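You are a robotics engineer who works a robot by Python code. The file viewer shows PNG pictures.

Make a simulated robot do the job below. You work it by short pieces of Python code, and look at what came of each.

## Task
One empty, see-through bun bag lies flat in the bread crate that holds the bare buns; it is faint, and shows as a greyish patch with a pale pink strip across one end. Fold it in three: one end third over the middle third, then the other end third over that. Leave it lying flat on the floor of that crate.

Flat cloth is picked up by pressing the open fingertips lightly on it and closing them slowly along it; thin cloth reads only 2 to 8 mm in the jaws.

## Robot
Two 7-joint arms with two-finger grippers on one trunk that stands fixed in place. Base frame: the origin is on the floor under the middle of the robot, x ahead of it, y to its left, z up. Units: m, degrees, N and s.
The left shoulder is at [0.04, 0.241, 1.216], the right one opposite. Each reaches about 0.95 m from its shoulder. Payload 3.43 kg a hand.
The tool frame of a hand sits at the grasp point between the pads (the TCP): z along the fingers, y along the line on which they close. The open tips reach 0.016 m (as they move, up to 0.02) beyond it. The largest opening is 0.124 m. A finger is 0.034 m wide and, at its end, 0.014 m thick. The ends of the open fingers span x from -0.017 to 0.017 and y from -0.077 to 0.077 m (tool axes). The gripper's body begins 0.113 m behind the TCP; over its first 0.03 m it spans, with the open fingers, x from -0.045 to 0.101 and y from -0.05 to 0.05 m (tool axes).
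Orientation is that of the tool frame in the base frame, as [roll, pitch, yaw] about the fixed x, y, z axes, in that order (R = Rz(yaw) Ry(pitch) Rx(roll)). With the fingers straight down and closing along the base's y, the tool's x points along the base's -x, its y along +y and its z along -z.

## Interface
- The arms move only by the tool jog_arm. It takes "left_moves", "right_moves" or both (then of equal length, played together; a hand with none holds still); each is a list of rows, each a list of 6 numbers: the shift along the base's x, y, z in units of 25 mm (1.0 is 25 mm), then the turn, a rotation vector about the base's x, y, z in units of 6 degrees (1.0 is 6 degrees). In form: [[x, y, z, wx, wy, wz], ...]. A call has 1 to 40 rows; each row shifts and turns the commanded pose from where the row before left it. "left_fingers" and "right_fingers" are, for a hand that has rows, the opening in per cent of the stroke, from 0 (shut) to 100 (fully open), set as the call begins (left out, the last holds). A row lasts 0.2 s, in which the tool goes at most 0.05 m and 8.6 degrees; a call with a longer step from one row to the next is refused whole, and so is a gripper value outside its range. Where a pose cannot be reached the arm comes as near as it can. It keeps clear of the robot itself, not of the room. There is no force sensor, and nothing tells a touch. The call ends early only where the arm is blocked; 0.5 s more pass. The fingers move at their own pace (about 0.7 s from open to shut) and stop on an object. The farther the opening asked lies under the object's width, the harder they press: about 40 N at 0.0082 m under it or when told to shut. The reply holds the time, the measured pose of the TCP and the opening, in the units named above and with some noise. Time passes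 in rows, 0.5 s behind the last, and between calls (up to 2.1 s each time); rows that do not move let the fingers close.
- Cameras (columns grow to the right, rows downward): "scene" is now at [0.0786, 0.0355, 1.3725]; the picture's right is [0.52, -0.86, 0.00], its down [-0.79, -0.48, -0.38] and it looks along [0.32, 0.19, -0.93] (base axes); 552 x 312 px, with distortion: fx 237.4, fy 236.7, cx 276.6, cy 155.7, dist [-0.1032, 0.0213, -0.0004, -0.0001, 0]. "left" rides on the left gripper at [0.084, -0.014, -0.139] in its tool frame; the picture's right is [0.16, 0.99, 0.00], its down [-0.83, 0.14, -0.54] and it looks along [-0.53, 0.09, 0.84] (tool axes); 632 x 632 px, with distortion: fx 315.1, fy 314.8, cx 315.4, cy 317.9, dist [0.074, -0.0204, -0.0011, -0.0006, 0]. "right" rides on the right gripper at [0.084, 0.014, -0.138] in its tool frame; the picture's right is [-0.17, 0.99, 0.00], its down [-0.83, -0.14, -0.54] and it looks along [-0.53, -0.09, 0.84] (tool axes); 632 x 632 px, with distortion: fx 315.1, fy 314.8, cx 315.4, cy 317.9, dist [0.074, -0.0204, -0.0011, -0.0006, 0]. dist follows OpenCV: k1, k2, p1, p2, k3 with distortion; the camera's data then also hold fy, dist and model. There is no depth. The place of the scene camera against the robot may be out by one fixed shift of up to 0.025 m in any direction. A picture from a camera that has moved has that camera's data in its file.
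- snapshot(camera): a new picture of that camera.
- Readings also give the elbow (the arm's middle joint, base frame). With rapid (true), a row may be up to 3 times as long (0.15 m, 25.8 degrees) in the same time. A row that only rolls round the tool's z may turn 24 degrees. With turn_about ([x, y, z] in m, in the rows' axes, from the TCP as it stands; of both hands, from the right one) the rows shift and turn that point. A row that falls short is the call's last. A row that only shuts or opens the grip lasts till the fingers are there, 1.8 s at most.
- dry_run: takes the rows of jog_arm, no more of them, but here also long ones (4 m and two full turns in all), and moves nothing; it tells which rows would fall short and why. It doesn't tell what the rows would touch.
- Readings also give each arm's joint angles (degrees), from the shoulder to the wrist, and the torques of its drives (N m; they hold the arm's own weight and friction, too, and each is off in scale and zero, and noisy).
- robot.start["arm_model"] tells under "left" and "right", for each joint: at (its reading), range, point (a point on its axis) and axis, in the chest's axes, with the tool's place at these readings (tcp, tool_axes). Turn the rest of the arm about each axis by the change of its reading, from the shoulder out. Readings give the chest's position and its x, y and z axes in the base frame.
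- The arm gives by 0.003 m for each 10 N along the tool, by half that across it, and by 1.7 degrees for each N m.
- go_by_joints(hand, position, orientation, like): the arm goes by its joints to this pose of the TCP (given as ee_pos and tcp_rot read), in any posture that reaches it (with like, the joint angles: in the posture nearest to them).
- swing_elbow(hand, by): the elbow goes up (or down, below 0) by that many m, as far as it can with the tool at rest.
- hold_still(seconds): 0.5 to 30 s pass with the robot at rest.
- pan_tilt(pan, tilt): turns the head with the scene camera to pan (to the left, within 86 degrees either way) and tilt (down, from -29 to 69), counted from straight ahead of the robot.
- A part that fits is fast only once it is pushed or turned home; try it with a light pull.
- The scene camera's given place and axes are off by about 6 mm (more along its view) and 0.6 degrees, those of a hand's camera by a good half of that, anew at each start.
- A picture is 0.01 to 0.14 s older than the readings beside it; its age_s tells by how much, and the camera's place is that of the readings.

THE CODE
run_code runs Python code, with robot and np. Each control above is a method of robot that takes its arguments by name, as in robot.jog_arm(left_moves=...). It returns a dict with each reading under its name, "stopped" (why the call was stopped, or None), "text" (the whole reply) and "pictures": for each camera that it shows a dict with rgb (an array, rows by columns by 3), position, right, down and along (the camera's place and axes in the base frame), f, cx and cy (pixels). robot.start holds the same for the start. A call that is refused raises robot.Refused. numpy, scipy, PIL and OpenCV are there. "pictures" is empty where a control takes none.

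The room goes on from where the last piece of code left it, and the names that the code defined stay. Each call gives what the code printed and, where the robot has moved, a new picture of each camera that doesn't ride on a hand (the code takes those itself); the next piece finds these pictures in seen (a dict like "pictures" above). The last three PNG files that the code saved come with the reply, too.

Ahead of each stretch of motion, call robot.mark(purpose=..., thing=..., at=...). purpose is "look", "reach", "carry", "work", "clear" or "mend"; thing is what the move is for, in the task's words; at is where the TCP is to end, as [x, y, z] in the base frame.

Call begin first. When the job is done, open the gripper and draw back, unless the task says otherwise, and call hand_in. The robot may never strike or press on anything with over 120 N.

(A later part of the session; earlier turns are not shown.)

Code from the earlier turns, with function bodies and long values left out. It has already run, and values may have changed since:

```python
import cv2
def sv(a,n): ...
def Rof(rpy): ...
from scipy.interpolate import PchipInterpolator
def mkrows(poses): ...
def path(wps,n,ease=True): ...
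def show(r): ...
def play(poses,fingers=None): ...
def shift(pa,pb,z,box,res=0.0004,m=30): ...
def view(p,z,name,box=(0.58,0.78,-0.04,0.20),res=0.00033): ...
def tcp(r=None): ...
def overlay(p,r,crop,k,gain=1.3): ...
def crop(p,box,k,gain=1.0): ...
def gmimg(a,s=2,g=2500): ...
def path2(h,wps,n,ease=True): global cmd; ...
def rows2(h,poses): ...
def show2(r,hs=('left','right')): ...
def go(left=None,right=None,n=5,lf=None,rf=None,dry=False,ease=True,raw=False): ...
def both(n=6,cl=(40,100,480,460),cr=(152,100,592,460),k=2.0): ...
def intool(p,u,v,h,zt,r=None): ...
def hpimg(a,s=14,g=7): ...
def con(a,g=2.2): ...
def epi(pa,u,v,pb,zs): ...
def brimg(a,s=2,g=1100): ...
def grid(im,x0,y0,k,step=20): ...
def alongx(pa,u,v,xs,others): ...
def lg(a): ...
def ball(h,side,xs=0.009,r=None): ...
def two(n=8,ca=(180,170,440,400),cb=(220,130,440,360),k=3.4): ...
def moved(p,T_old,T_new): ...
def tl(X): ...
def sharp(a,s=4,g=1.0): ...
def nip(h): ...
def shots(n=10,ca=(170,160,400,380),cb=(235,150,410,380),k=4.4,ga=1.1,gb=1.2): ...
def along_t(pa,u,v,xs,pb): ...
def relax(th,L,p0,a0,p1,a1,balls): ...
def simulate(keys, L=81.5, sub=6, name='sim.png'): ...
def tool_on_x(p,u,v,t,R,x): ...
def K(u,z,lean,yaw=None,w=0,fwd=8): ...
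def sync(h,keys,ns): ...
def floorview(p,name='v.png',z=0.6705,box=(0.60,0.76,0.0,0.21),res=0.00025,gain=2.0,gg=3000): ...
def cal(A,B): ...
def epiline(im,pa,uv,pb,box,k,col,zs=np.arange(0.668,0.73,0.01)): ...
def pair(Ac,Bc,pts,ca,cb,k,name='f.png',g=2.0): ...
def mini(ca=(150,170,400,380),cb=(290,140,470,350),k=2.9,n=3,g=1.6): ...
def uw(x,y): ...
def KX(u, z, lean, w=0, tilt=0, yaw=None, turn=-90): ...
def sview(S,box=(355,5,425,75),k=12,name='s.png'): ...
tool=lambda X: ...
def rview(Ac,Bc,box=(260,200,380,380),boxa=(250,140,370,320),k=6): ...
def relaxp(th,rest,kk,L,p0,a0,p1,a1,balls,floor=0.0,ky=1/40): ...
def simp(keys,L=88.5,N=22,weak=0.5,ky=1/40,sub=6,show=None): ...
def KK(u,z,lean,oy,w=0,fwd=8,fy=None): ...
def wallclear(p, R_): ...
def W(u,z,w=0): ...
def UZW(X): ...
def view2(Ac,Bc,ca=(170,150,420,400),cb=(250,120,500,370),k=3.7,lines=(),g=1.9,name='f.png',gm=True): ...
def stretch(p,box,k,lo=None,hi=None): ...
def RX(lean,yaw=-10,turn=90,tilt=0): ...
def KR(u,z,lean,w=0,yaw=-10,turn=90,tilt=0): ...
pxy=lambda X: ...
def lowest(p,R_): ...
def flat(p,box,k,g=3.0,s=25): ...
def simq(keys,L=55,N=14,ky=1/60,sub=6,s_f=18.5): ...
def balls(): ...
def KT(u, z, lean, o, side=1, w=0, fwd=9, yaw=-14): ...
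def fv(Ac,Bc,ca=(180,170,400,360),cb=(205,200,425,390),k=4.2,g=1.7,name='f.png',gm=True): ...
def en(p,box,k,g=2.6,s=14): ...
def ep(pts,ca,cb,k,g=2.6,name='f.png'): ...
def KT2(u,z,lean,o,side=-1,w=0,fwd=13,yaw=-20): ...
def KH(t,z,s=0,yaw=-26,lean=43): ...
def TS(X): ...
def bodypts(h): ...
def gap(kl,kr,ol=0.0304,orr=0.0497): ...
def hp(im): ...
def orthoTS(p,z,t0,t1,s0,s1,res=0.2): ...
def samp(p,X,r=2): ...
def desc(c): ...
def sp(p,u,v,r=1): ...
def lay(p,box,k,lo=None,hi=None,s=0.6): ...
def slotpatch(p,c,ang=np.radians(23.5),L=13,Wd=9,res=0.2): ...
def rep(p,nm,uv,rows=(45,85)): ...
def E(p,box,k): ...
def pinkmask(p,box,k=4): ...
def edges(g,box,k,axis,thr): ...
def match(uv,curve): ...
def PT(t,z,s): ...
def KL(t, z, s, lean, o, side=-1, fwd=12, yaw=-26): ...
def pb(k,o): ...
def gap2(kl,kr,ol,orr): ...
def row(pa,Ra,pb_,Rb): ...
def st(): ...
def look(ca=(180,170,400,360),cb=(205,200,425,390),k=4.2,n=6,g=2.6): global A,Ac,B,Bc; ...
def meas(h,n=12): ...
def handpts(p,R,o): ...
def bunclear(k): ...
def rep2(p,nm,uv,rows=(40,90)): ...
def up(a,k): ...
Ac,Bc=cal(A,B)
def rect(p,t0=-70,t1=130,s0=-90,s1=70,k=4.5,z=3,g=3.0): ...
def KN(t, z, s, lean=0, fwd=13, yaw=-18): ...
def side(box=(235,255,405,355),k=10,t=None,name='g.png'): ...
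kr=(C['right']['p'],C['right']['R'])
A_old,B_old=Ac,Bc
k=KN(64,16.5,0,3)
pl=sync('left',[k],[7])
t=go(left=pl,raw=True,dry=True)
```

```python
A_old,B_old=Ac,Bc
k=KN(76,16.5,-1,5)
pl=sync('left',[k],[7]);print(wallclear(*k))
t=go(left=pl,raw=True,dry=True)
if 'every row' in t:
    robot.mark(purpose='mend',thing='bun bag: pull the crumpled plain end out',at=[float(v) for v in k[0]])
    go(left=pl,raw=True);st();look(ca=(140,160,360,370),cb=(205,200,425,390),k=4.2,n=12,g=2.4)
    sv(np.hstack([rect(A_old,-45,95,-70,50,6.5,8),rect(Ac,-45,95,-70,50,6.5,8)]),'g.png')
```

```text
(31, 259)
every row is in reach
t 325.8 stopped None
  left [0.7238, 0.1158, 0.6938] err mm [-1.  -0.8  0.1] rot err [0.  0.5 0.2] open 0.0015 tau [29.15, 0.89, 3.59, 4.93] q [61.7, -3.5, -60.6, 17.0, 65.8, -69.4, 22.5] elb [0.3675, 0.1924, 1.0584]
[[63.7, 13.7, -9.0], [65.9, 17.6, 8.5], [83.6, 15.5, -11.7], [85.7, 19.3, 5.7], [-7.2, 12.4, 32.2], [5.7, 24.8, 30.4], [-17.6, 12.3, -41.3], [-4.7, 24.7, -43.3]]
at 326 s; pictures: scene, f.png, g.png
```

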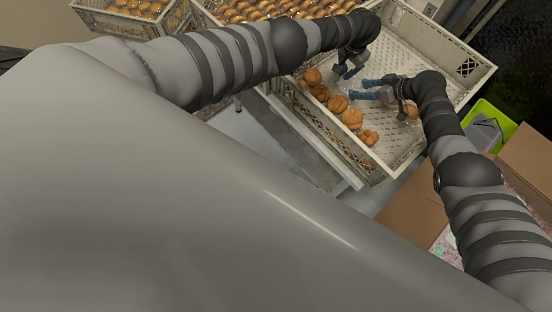

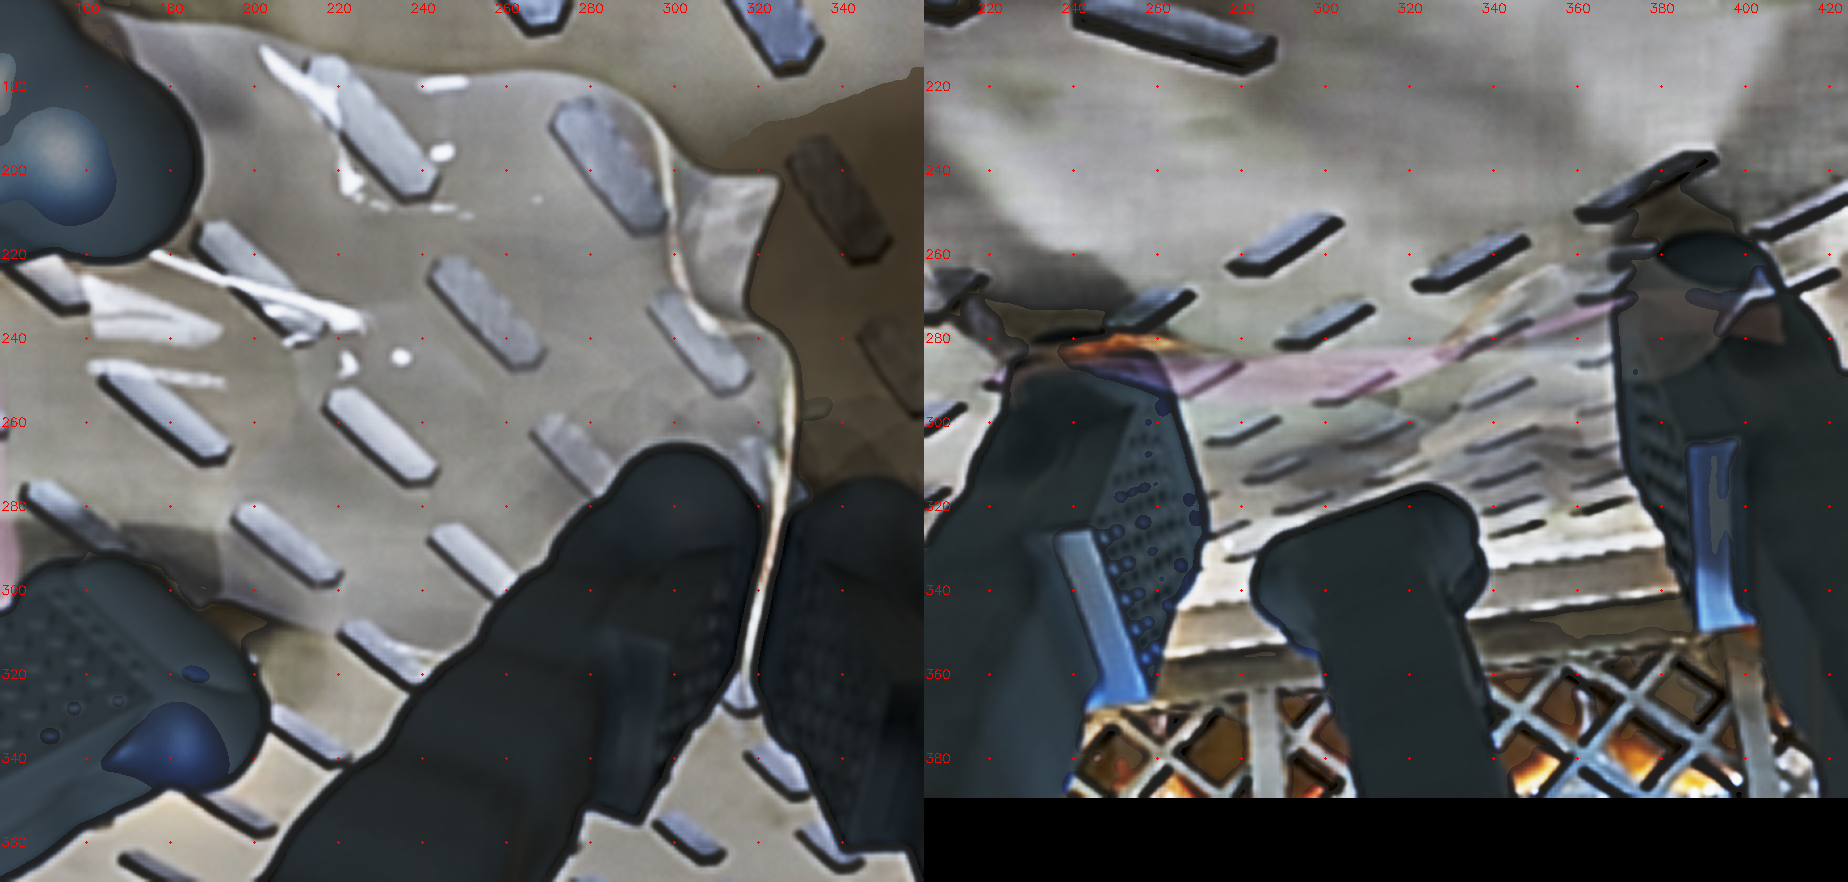

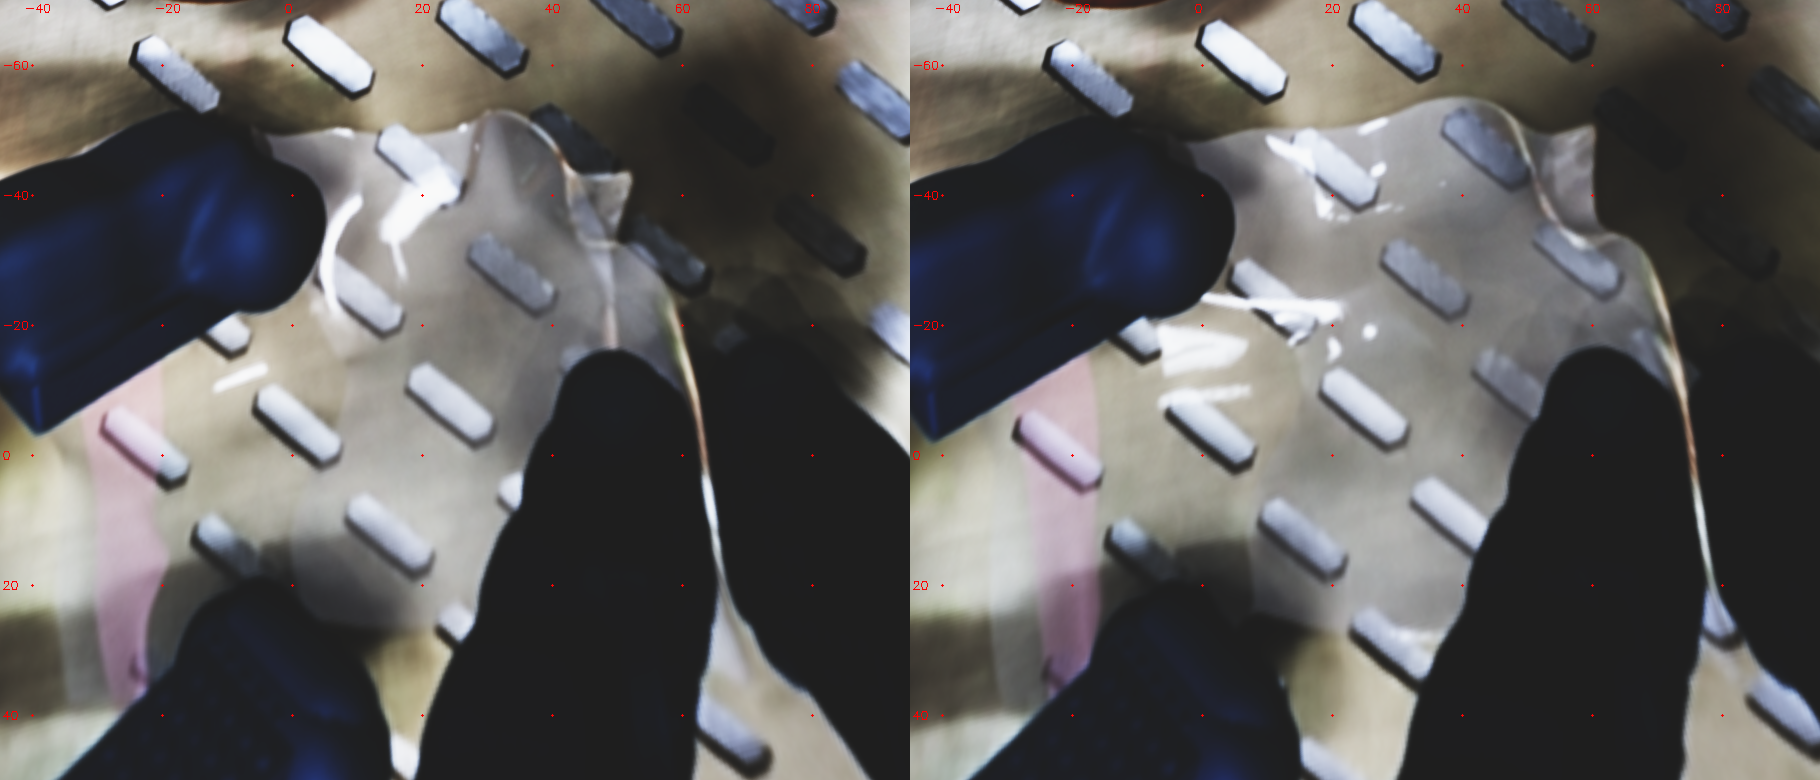

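```python
A_old,B_old=Ac,Bc
ks=[KN(71,25,2,4,fwd=14),KN(63,32,5,3,fwd=15),KN(52,35,6,3,fwd=15)]
pl=sync('left',ks,[3,3,3])
t=go(left=pl,raw=True,dry=True)
if 'every row' in t:
    robot.mark(purpose='work',thing='bun bag: fold the plain end third over the middle',at=[float(v) for v in ks[-1][0]])
    go(left=pl,raw=True);st();look(ca=(190,150,400,370),cb=(205,200,425,390),k=4.2,n=12,g=2.4)
    sv(np.hstack([rect(A_old,-45,95,-70,50,6.5,8),rect(Ac,-45,95,-70,50,6.5,5)]),'g.png')
```

```text
every row is in reach
t 330.7 stopped None
  left [0.722, 0.0941, 0.713] err mm [1.6 1.7 0.8] rot err [0.  0.4 0.2] open 0.0015 tau [27.17, -1.31, 5.62, 6.55] q [58.7, 1.9, -60.2, 33.1, 65.5, -75.2, 31.9] elb [0.3614, 0.2251, 1.0413]
[[43.1, 33.0, -0.6], [45.4, 37.6, 16.7], [63.0, 34.0, -3.5], [65.3, 38.6, 13.8], [-7.7, 12.4, 32.3], [5.2, 24.8, 30.5], [-18.1, 12.3, -41.2], [-5.1, 24.7, -43.1]]
at 332 s; pictures: scene, f.png, g.png
```

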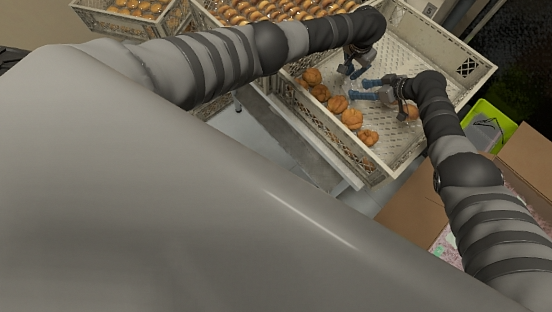

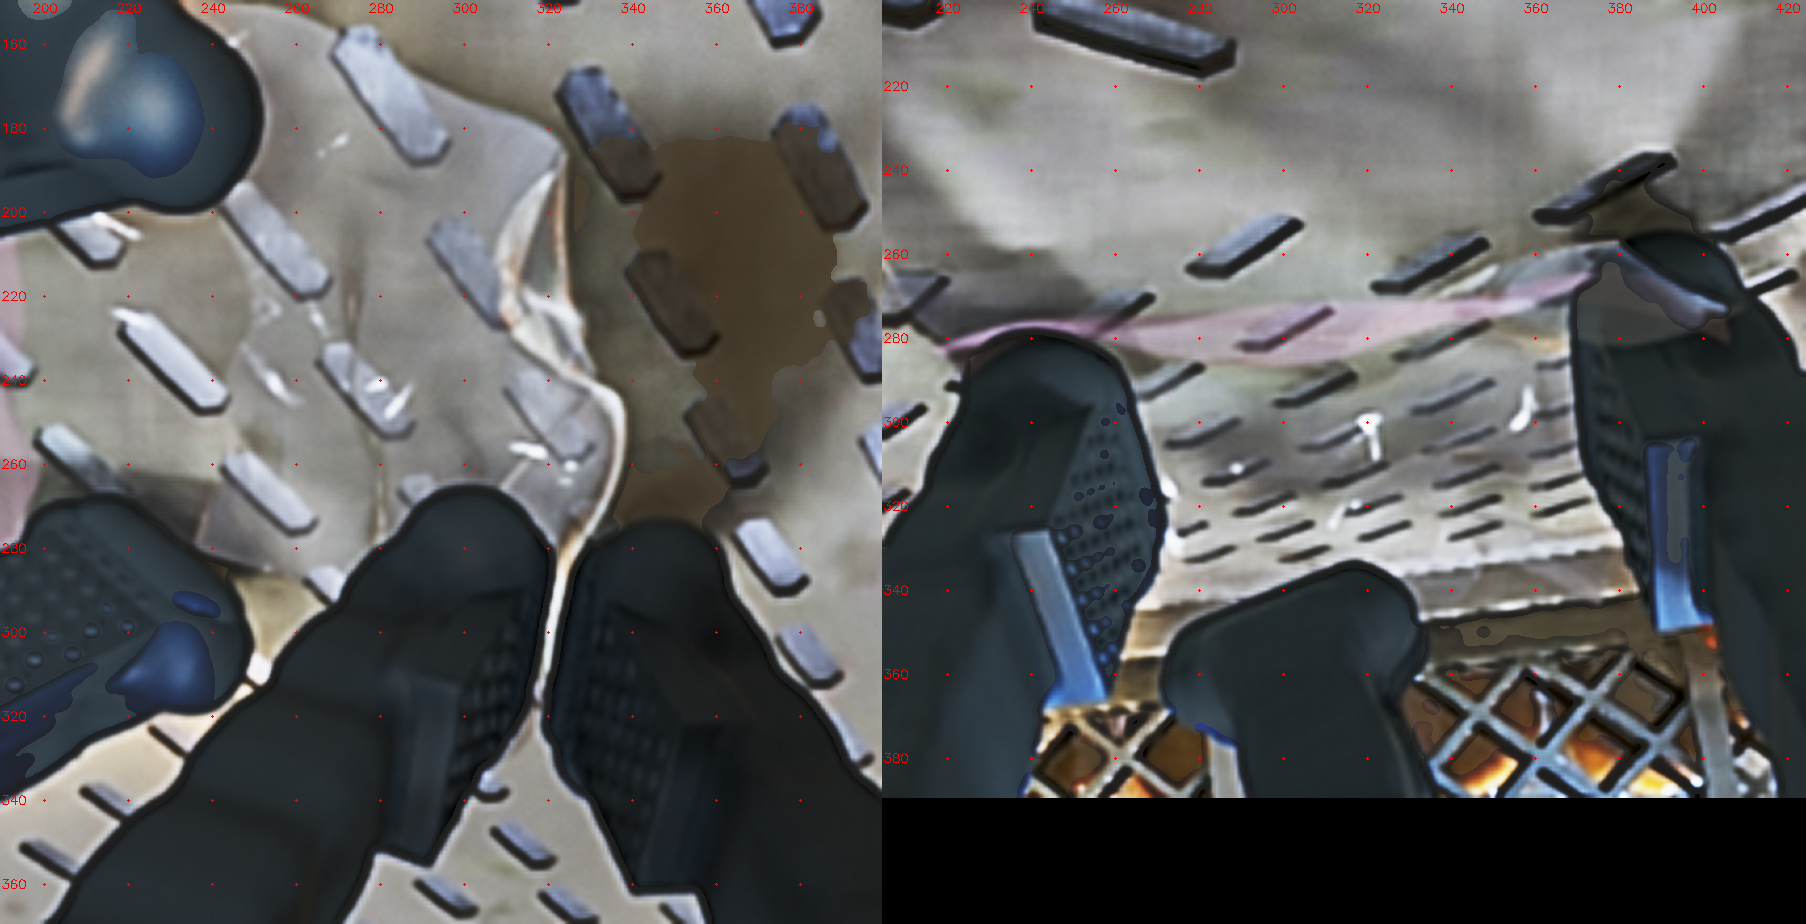

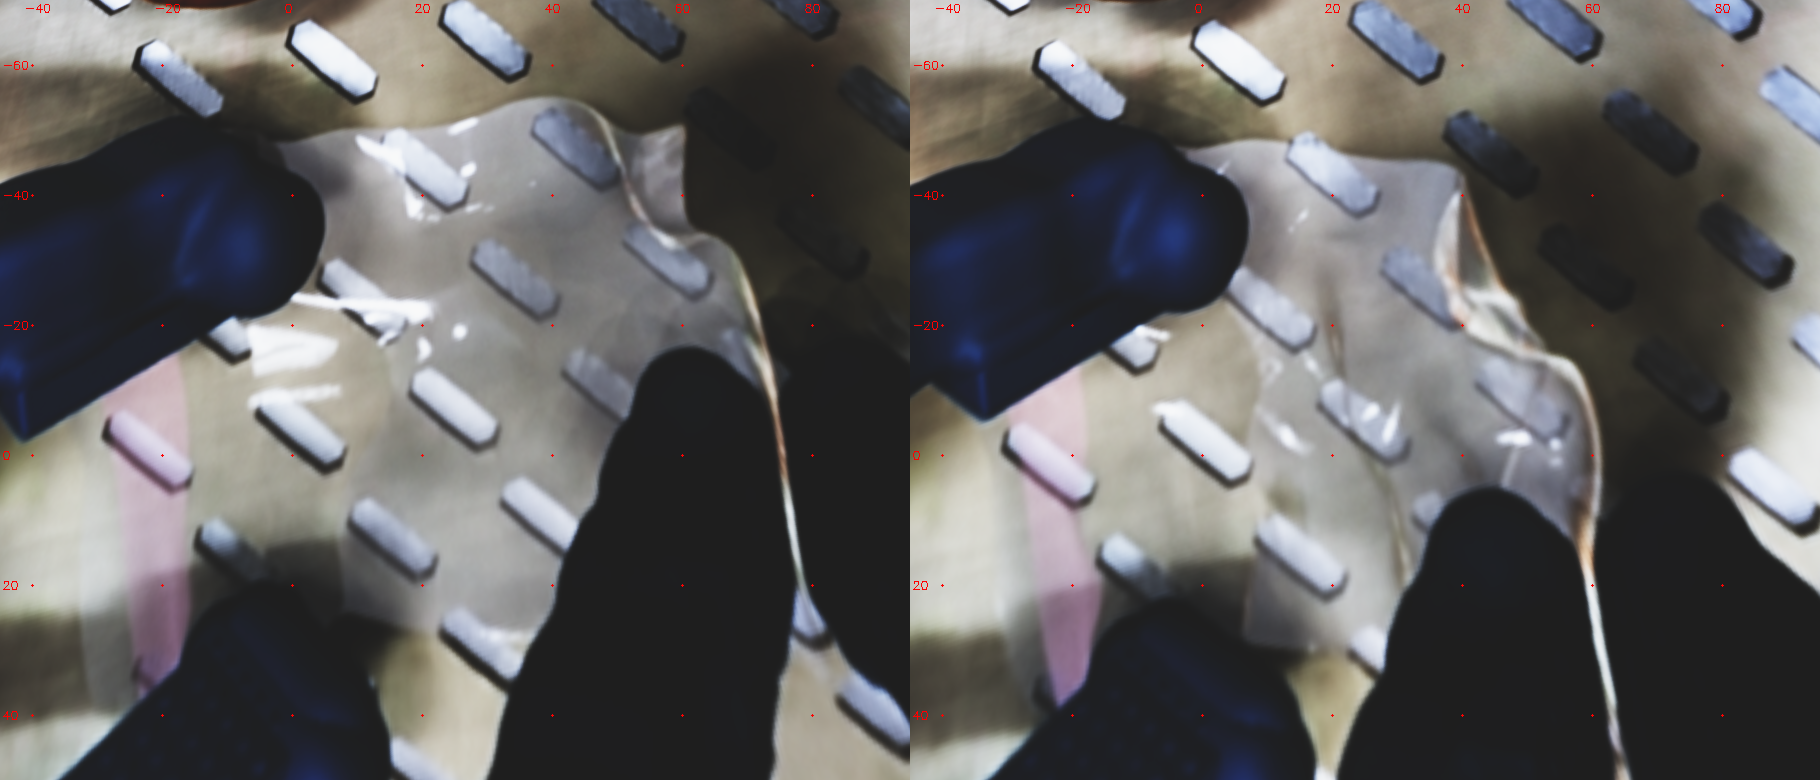

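```python
A_old,B_old=Ac,Bc
for le in (8,12,16): print(le,gap2(KN(44,27,5,le,fwd=15),kr,1.5,55.7),gap2(KN(30,16,3,le,fwd=15),kr,1.5,55.7))
ks=[KN(48,32,6,9,fwd=15),KN(44,25,5,13,fwd=15)]
pl=sync('left',ks,[3,4]);gs=[gap2(a,kr,1.5,55.7) for a in pl];print(gs)
t=go(left=pl,raw=True,dry=True)
if 'every row' in t and min(float(g_.split()[1]) for g_ in gs)>3 and min(float(g_.split()[3]) for g_ in gs)>6:
    robot.mark(purpose='work',thing='bun bag: fold the plain end third over the middle',at=[float(v) for v in ks[-1][0]])
    go(left=pl,raw=True);st();look(ca=(220,160,420,370),cb=(205,200,425,390),k=4.2,n=12,g=2.4)
    sv(np.hstack([rect(A_old,-45,95,-70,50,6.5,5),rect(Ac,-45,95,-70,50,6.5,5)]),'g.png')
```

```text
8 fingers 11.9 body 27.1 fingers 2.7 body 12.7
12 fingers 12.3 body 18.5 fingers 2.7 body 6.0
16 fingers 12.4 body 9.7 fingers 1.9 body 0.8
['fingers 19.3 body 40.2', 'fingers 17.8 body 35.1', 'fingers 16.6 body 29.8', 'fingers 15.4 body 26.3', 'fingers 14.2 body 22.7', 'fingers 13.1 body 19.3', 'fingers 11.9 body 15.9']
every row is in reach
t 335.4 stopped None
  left [0.7152, 0.0856, 0.7024] err mm [-0.4  1.4  0.4] rot err [-0.  0.  0.] open 0.0012 tau [26.31, -2.11, 5.2, 5.58] q [58.2, -1.6, -66.0, 32.8, 56.6, -76.6, 40.2] elb [0.3568, 0.205, 1.0322]
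[[34.8, 20.9, -3.2], [36.2, 25.5, 14.1], [53.9, 25.4, -6.0], [55.3, 29.9, 11.4], [-7.8, 10.9, 32.4], [5.1, 23.3, 30.6], [-18.2, 10.8, -41.1], [-5.3, 23.2, -42.9]]
at 336 s; pictures: scene, f.png, g.png
```

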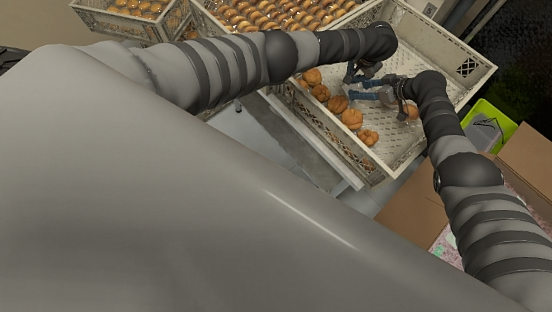

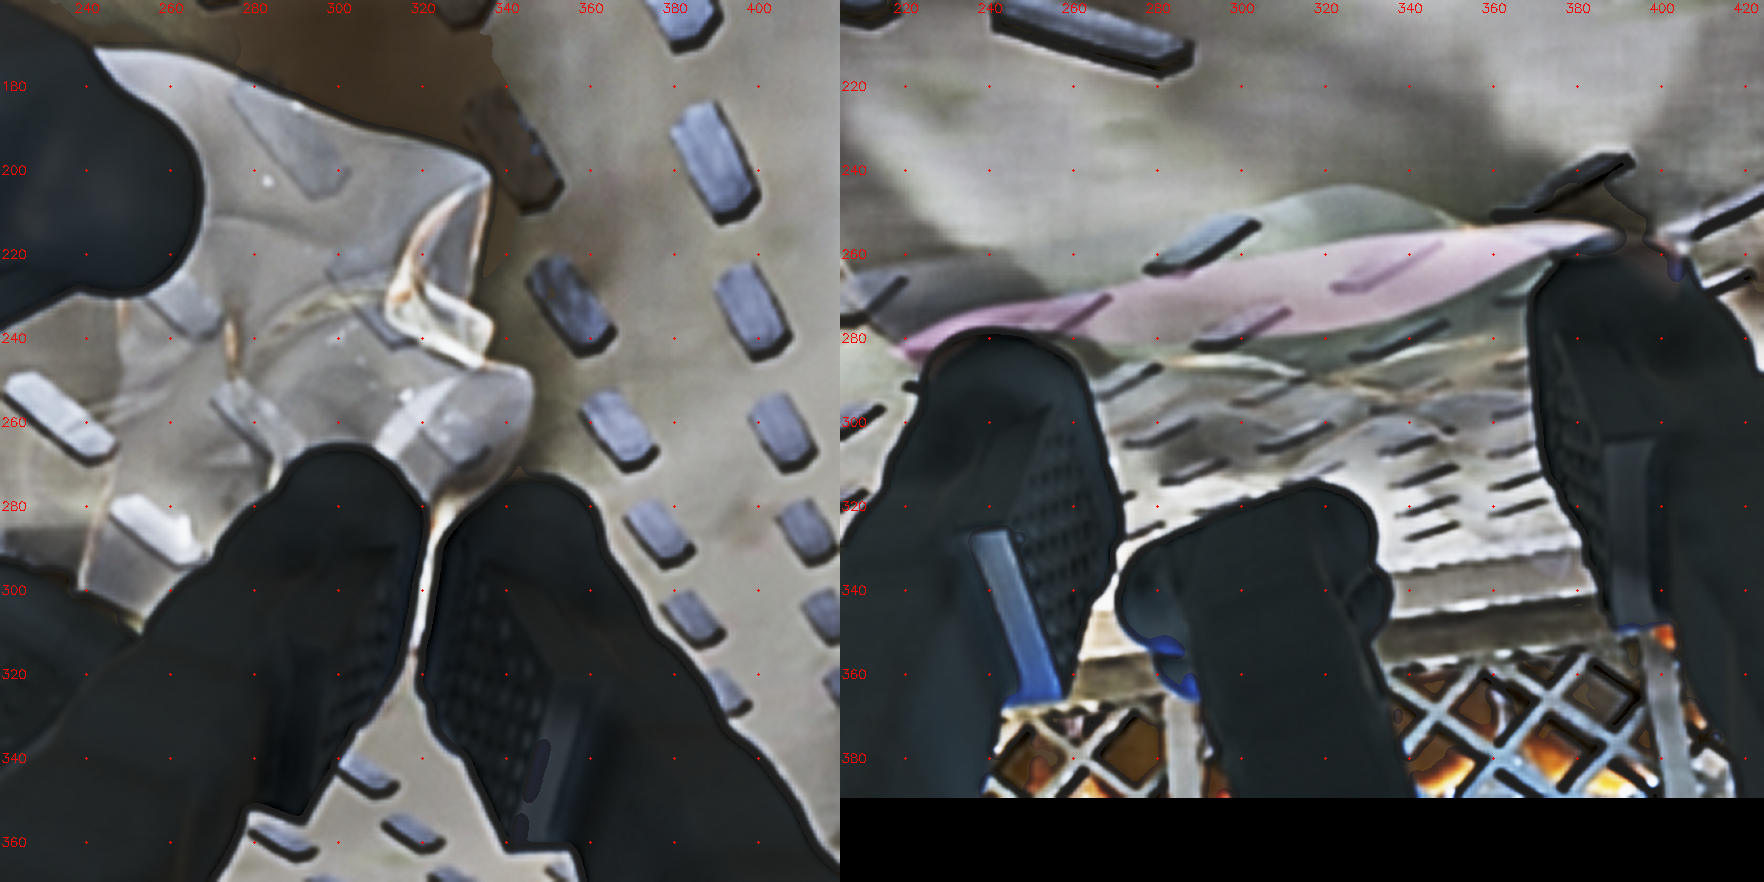

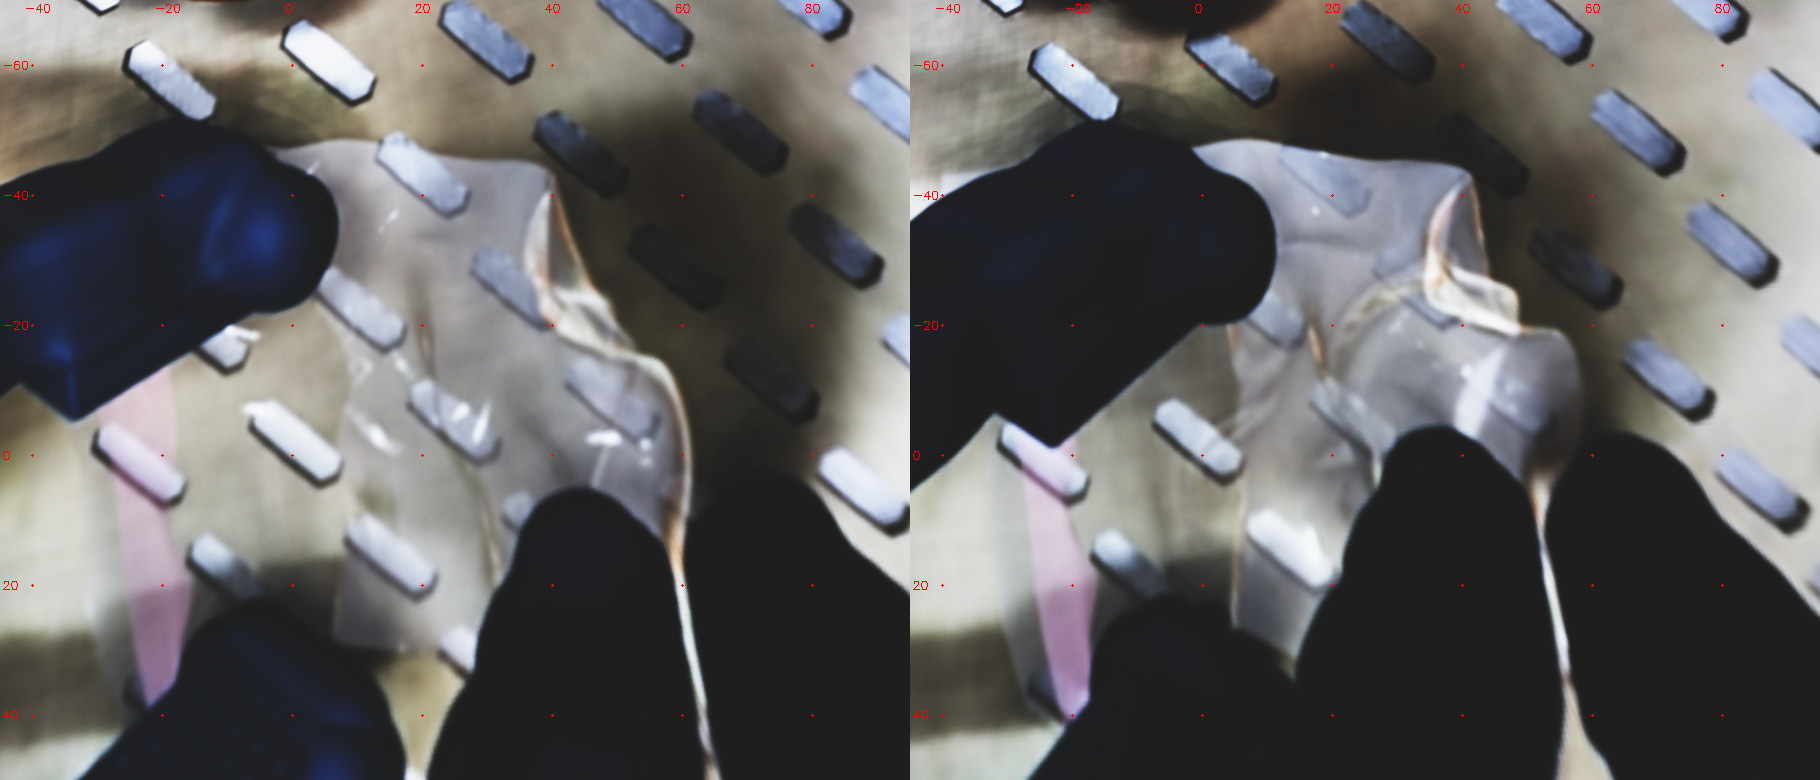

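```python
from scipy.optimize import least_squares
import time
def chain(path,t0,Lb,n,res,grav=0.0,thy=0.55,ball_r=10.3,pinballs=None):
    # film clamped at t0 on the floor; Lb = length to the nip; path = (t,z,lean) of the nip
    h=Lb/n;fr=np.array([0.25,0.5,0.75,1.0])
    def nodes(a): return np.c_[t0+np.r_[0,np.cumsum(h*np.cos(a))],np.r_[0,np.cumsum(h*np.sin(a))]]
    a=np.zeros(n);a[-1]=1.0;a[-2]=0.05;th0=np.zeros(n+1);out=[]
    tt=t0+h*np.arange(n+1)
    for tc,v in res: th0[np.argmin(abs(tt-tc))]=v
    for (pt,pz,le) in path:
        le=np.radians(le);N=np.array([pt,pz-3.]);e=np.array([np.cos(le),np.sin(le)]);bs=[N-10.05*e,N+10.05*e]
        def f(a):
            P=nodes(a);th=np.diff(np.r_[0,a,np.pi/2+le]);Q=(P[:-1,None]*(1-fr[None,:,None])+P[1:,None]*fr[None,:,None]).reshape(-1,2)
            r=[(th-th0)*np.sqrt(15/h),2*(P[-1]-N),2*np.minimum(P[1:,1],0),np.sqrt(2*grav*h*np.maximum(P[1:,1]+5,0.1))]
            for b in bs: r.append(0.5*np.minimum(np.linalg.norm(Q[:-2]-b,axis=1)-ball_r+1.5,0))
            return np.concatenate(r)
        for it in range(2):
            a=least_squares(f,a,method='lm',max_nfev=300).x
            th=np.diff(np.r_[0,a,np.pi/2+le]);d=th-th0;th0+=d-np.clip(d,-thy,thy)
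        out.append(nodes(a))
    return out
def pth(keys,st_=2.5):
    K=np.array(keys,float);s=np.r_[0,np.cumsum(np.linalg.norm(np.diff(K[:,:2],axis=0),axis=1))];return PchipInterpolator(s,K)(np.linspace(0,s[-1],int(s[-1]/st_)+2))
paths={'old':(-13,[(75,16,5),(71,25,4),(63,32,3),(53,35,3),(48,32,9),(44,25,13),(30,15,8)]),
'high,-13':(-13,[(75,16,5),(68,40,8),(48,66,13),(28,70,10),(24,45,8),(29,15,8)]),
'high,8':(8,[(75,16,5),(68,38,8),(50,56,10),(32,58,2),(30,40,0),(30,15,0)]),
'mid,8':(8,[(75,16,5),(68,34,8),(52,45,10),(32,45,2),(30,32,0),(30,15,0)]),
'mid,24':(24,[(75,16,5),(69,34,5),(56,44,2),(45,42,0),(45,30,0),(45,17,0)])}
im=np.full((5*250,4*460,3),255,np.uint8);t_=time.time()
for i,(nm,(t0,keys)) in enumerate(paths.items()):
    for j,(hh,res,gr) in enumerate([(14,[(14,.5),(28,-.55),(44,.5)],0),(18,[(10,.5),(28,-.55),(46,.5)],0),(14,[(14,.5),(28,-.55),(44,.5),(58,-.5)],3e-4),(11,[(17,.5),(28,-.55),(42,.5),(56,-.5)],0)]):
        Lb=82-t0;o=chain(pth(keys),t0,Lb,int(round(Lb/hh)),res,gr)
        for q,P in enumerate(o):
            if q%4==0 or q==len(o)-1:
                cv2.polylines(im,[np.int32(np.c_[(P[:,0]+25)*3.2+j*460,i*250+240-P[:,1]*3.2])],False,(255,0,0) if q==len(o)-1 else (170,170,220),2 if q==len(o)-1 else 1)
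        cv2.putText(im,'%s h%d heel %.0f'%(nm,hh,o[-1][:,0].max()),(j*460+250,i*250+20),0,0.5,(0,0,0),1)
print(time.time()-t_);sv(im,'f.png')
```

```text
9.864029884338379
at 336 s; pictures: f.png
```

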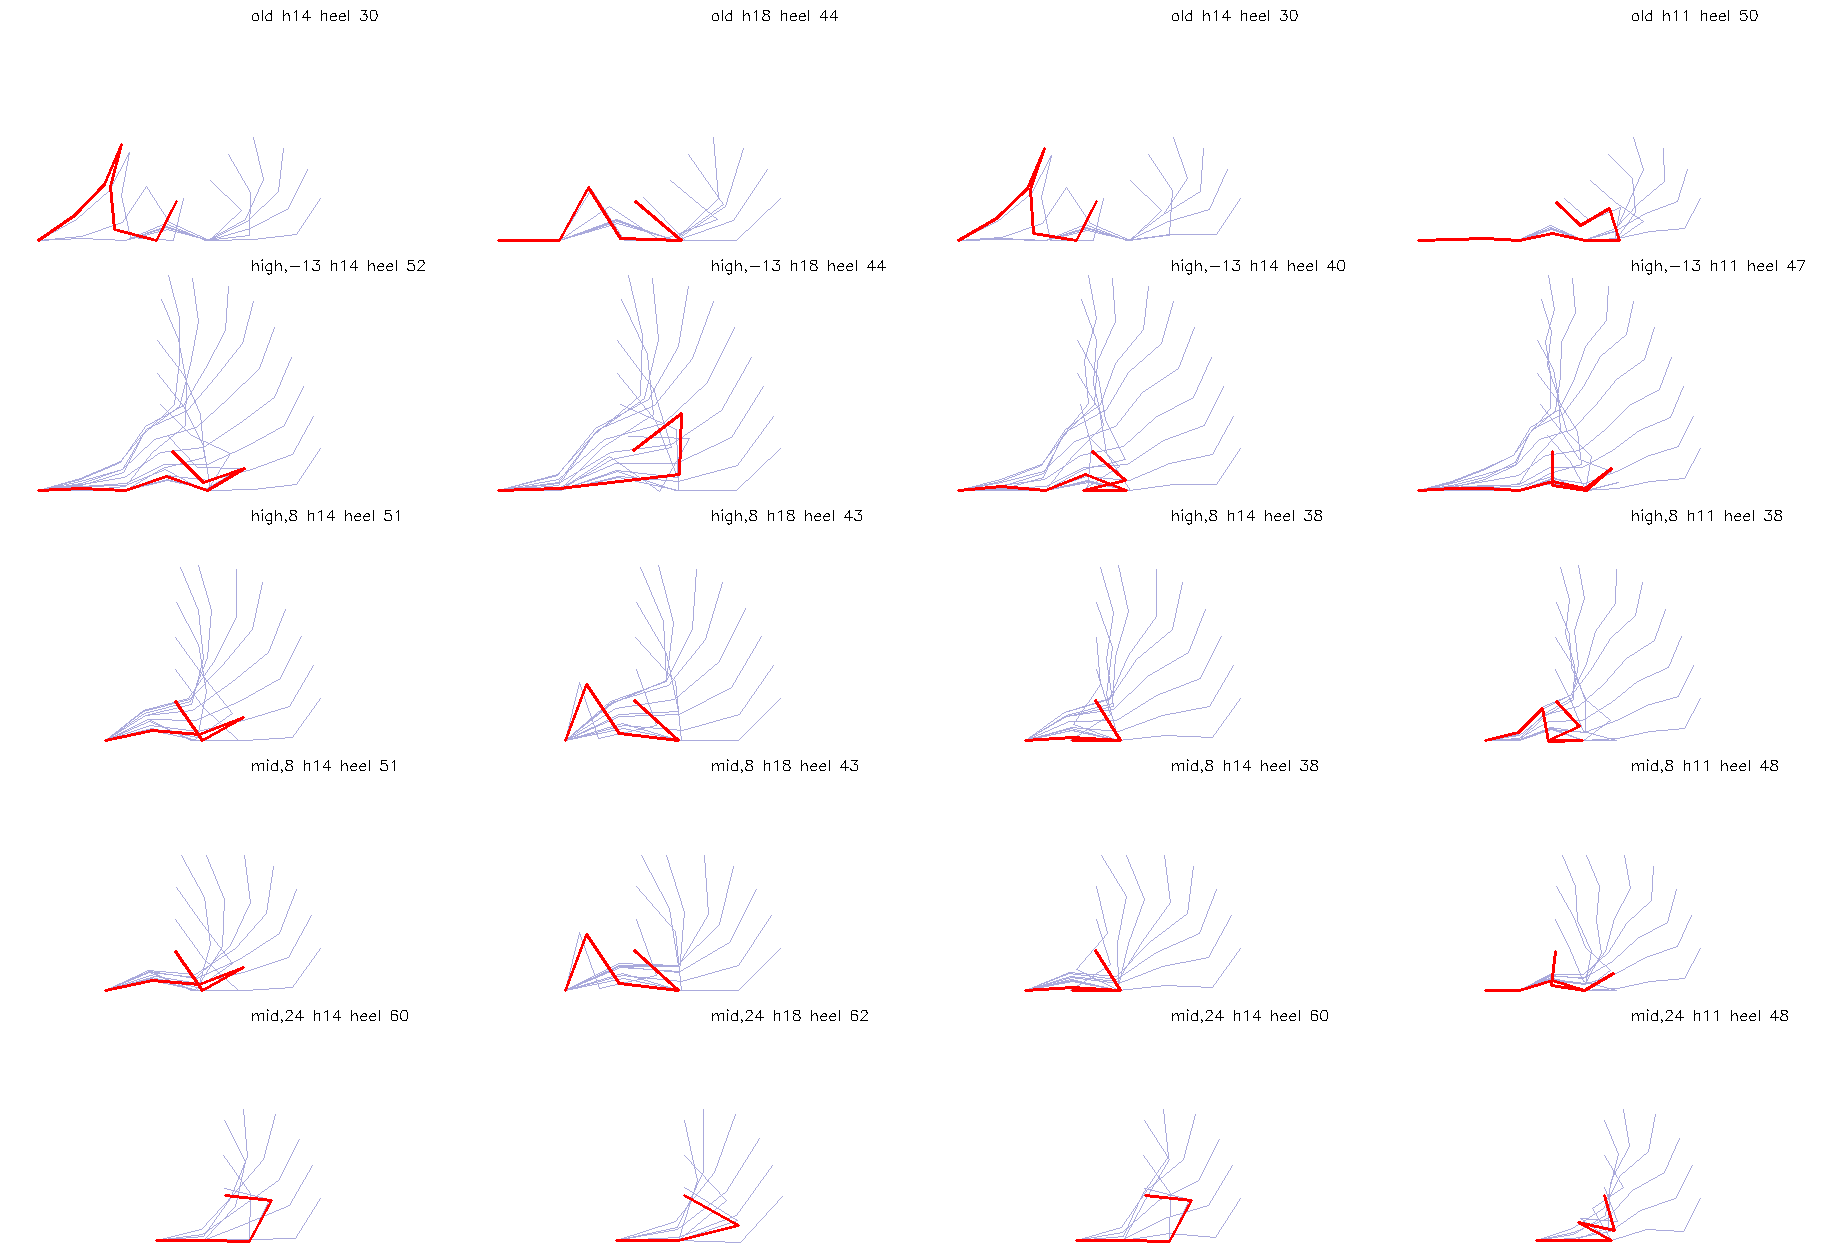

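```python
A_old,B_old=Ac,Bc
ks=[KN(56,25,4,8,fwd=15),KN(68,20,3,5,fwd=15),KN(75.5,16.5,2,4,fwd=15)]
pl=sync('left',ks,[3,3,4])
t=go(left=pl,raw=True,dry=True)
if 'every row' in t:
    robot.mark(purpose='mend',thing='bun bag: draw out the ruck',at=[float(v) for v in ks[-1][0]])
    go(left=pl,raw=True);st();look(ca=(140,150,360,370),cb=(205,200,425,390),k=4.2,n=12,g=2.4)
    sv(rect(Ac,-45,95,-70,50,9,5),'g.png')
```

```text
every row is in reach
t 340.5 stopped None
  left [0.7255, 0.116, 0.693] err mm [-1.6  0.9 -0.7] rot err [ 0.   0.3 -0.1] open 0.0015 tau [28.82, 1.51, 4.95, 5.37] q [59.2, 0.3, -59.5, 25.2, 64.3, -69.9, 25.0] elb [0.3623, 0.2151, 1.0416]
[[64.6, 12.8, -7.1], [66.7, 17.4, 10.2], [84.5, 14.2, -9.9], [86.5, 18.8, 7.5], [-6.8, 10.6, 32.3], [6.1, 23.0, 30.5], [-17.0, 10.5, -41.3], [-4.1, 22.9, -43.1]]
at 341 s; pictures: scene, f.png, g.png
```

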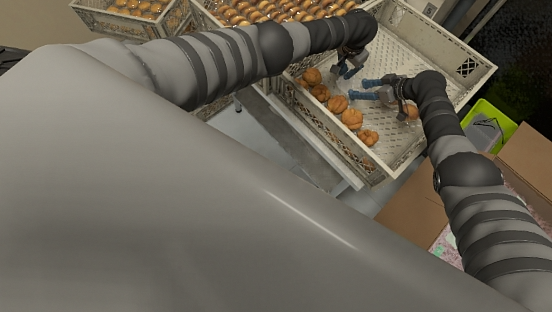

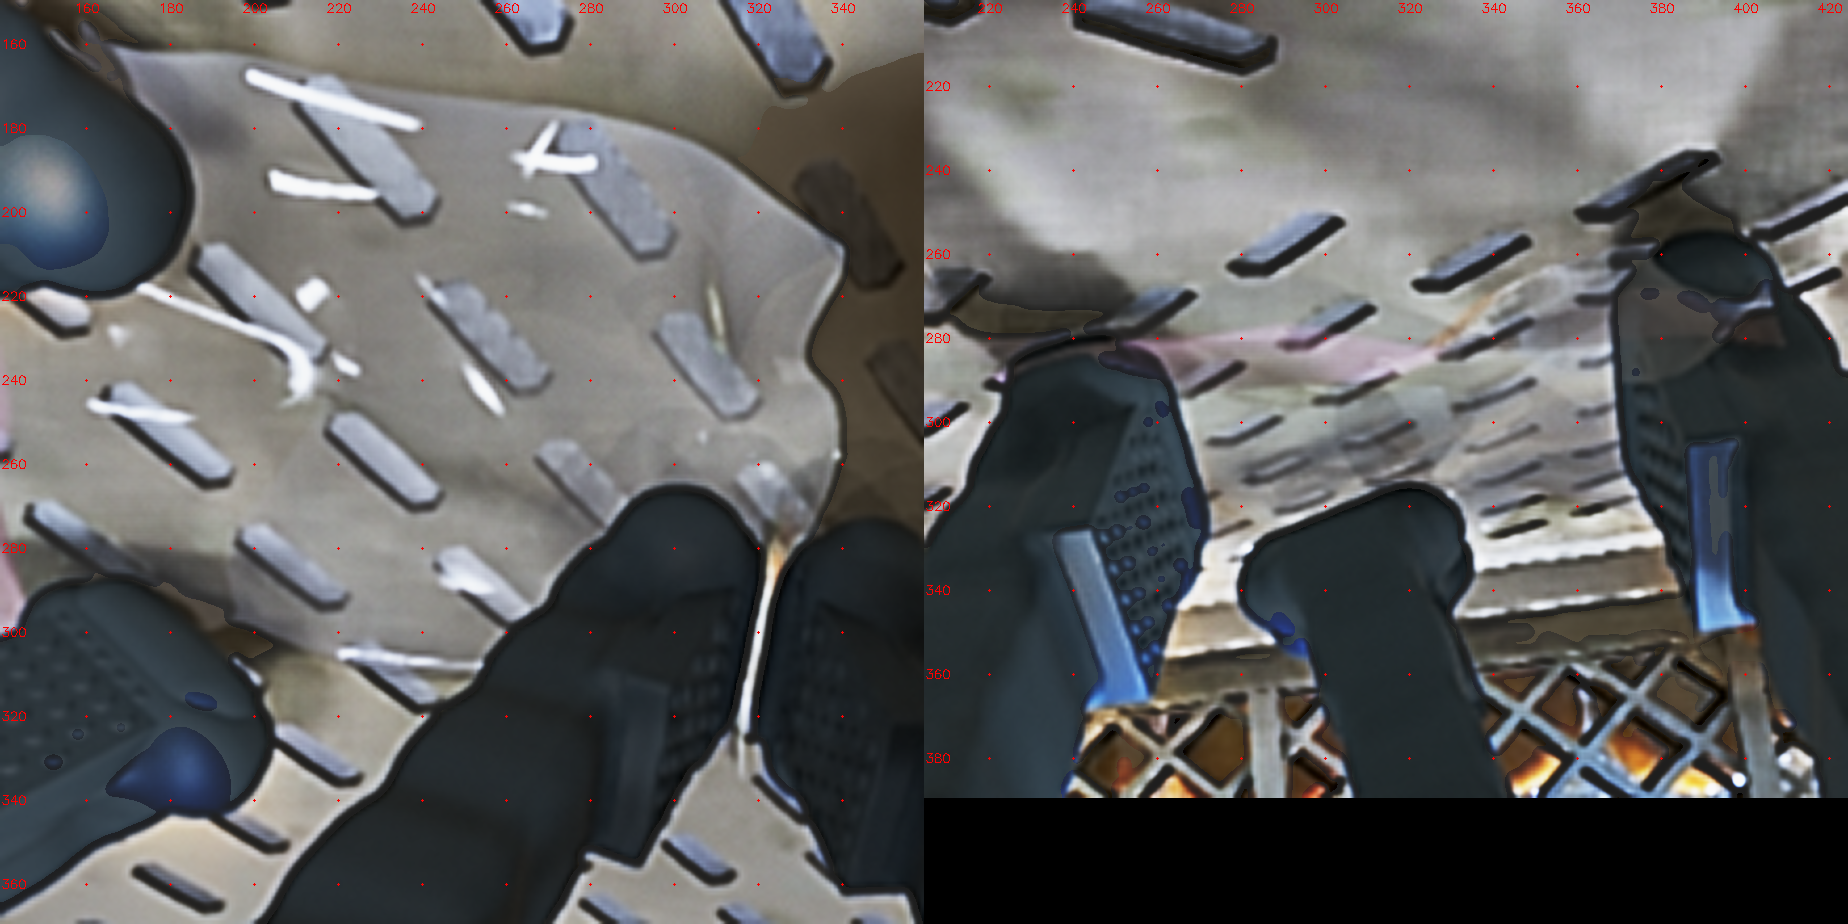

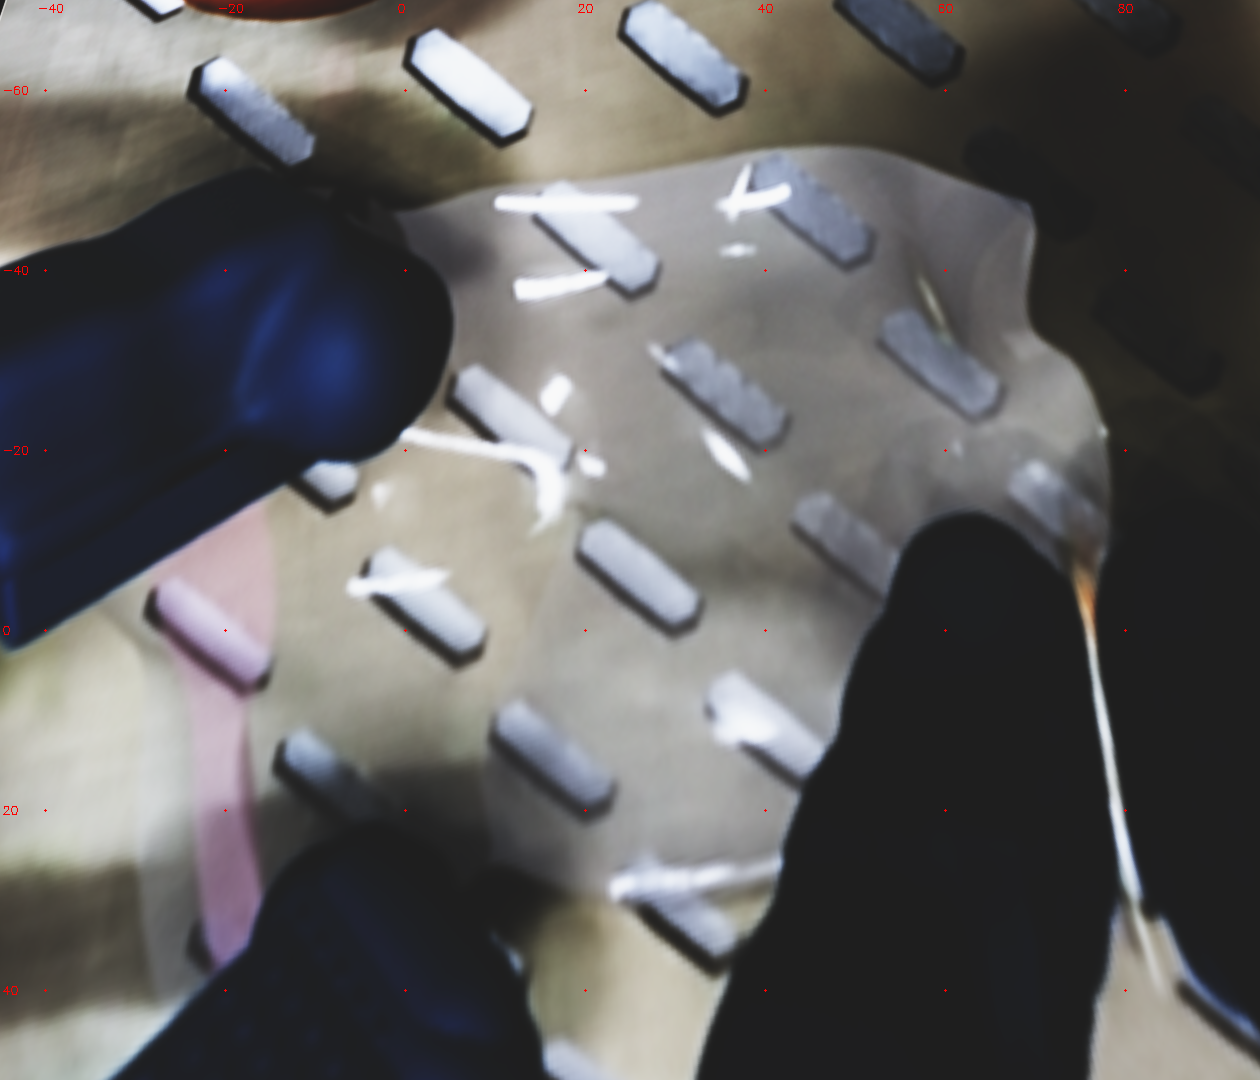

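```python
A_old,B_old=Ac,Bc
ks=[KN(72,25,2,3,fwd=15),KN(64,33,2,3,fwd=15),KN(55,34,2,3,fwd=15)]
pl=sync('left',ks,[2,3,3])
t=go(left=pl,raw=True,dry=True)
if 'every row' in t:
    robot.mark(purpose='work',thing='bun bag: fold the plain end third over the middle',at=[float(v) for v in ks[-1][0]])
    go(left=pl,raw=True);st();look(ca=(190,150,400,370),cb=(205,200,425,390),k=4.2,n=12,g=2.4)
    sv(rect(Ac,-45,95,-70,50,9,5),'g.png')
```

```text
every row is in reach
t 345.4 stopped None
  left [0.7177, 0.0974, 0.7113] err mm [-0.4  0.6  0.1] rot err [0.2 0.4 0.3] open 0.0015 tau [26.87, -1.05, 5.57, 6.74] q [57.7, 2.8, -59.1, 35.4, 64.5, -76.7, 33.1] elb [0.3593, 0.2309, 1.0379]
[[44.2, 31.3, -5.9], [46.5, 35.8, 11.4], [64.1, 32.4, -8.8], [66.4, 36.9, 8.5], [-7.2, 10.6, 32.2], [5.7, 23.0, 30.3], [-17.7, 10.5, -41.3], [-4.7, 22.9, -43.3]]
at 346 s; pictures: scene, f.png, g.png
```

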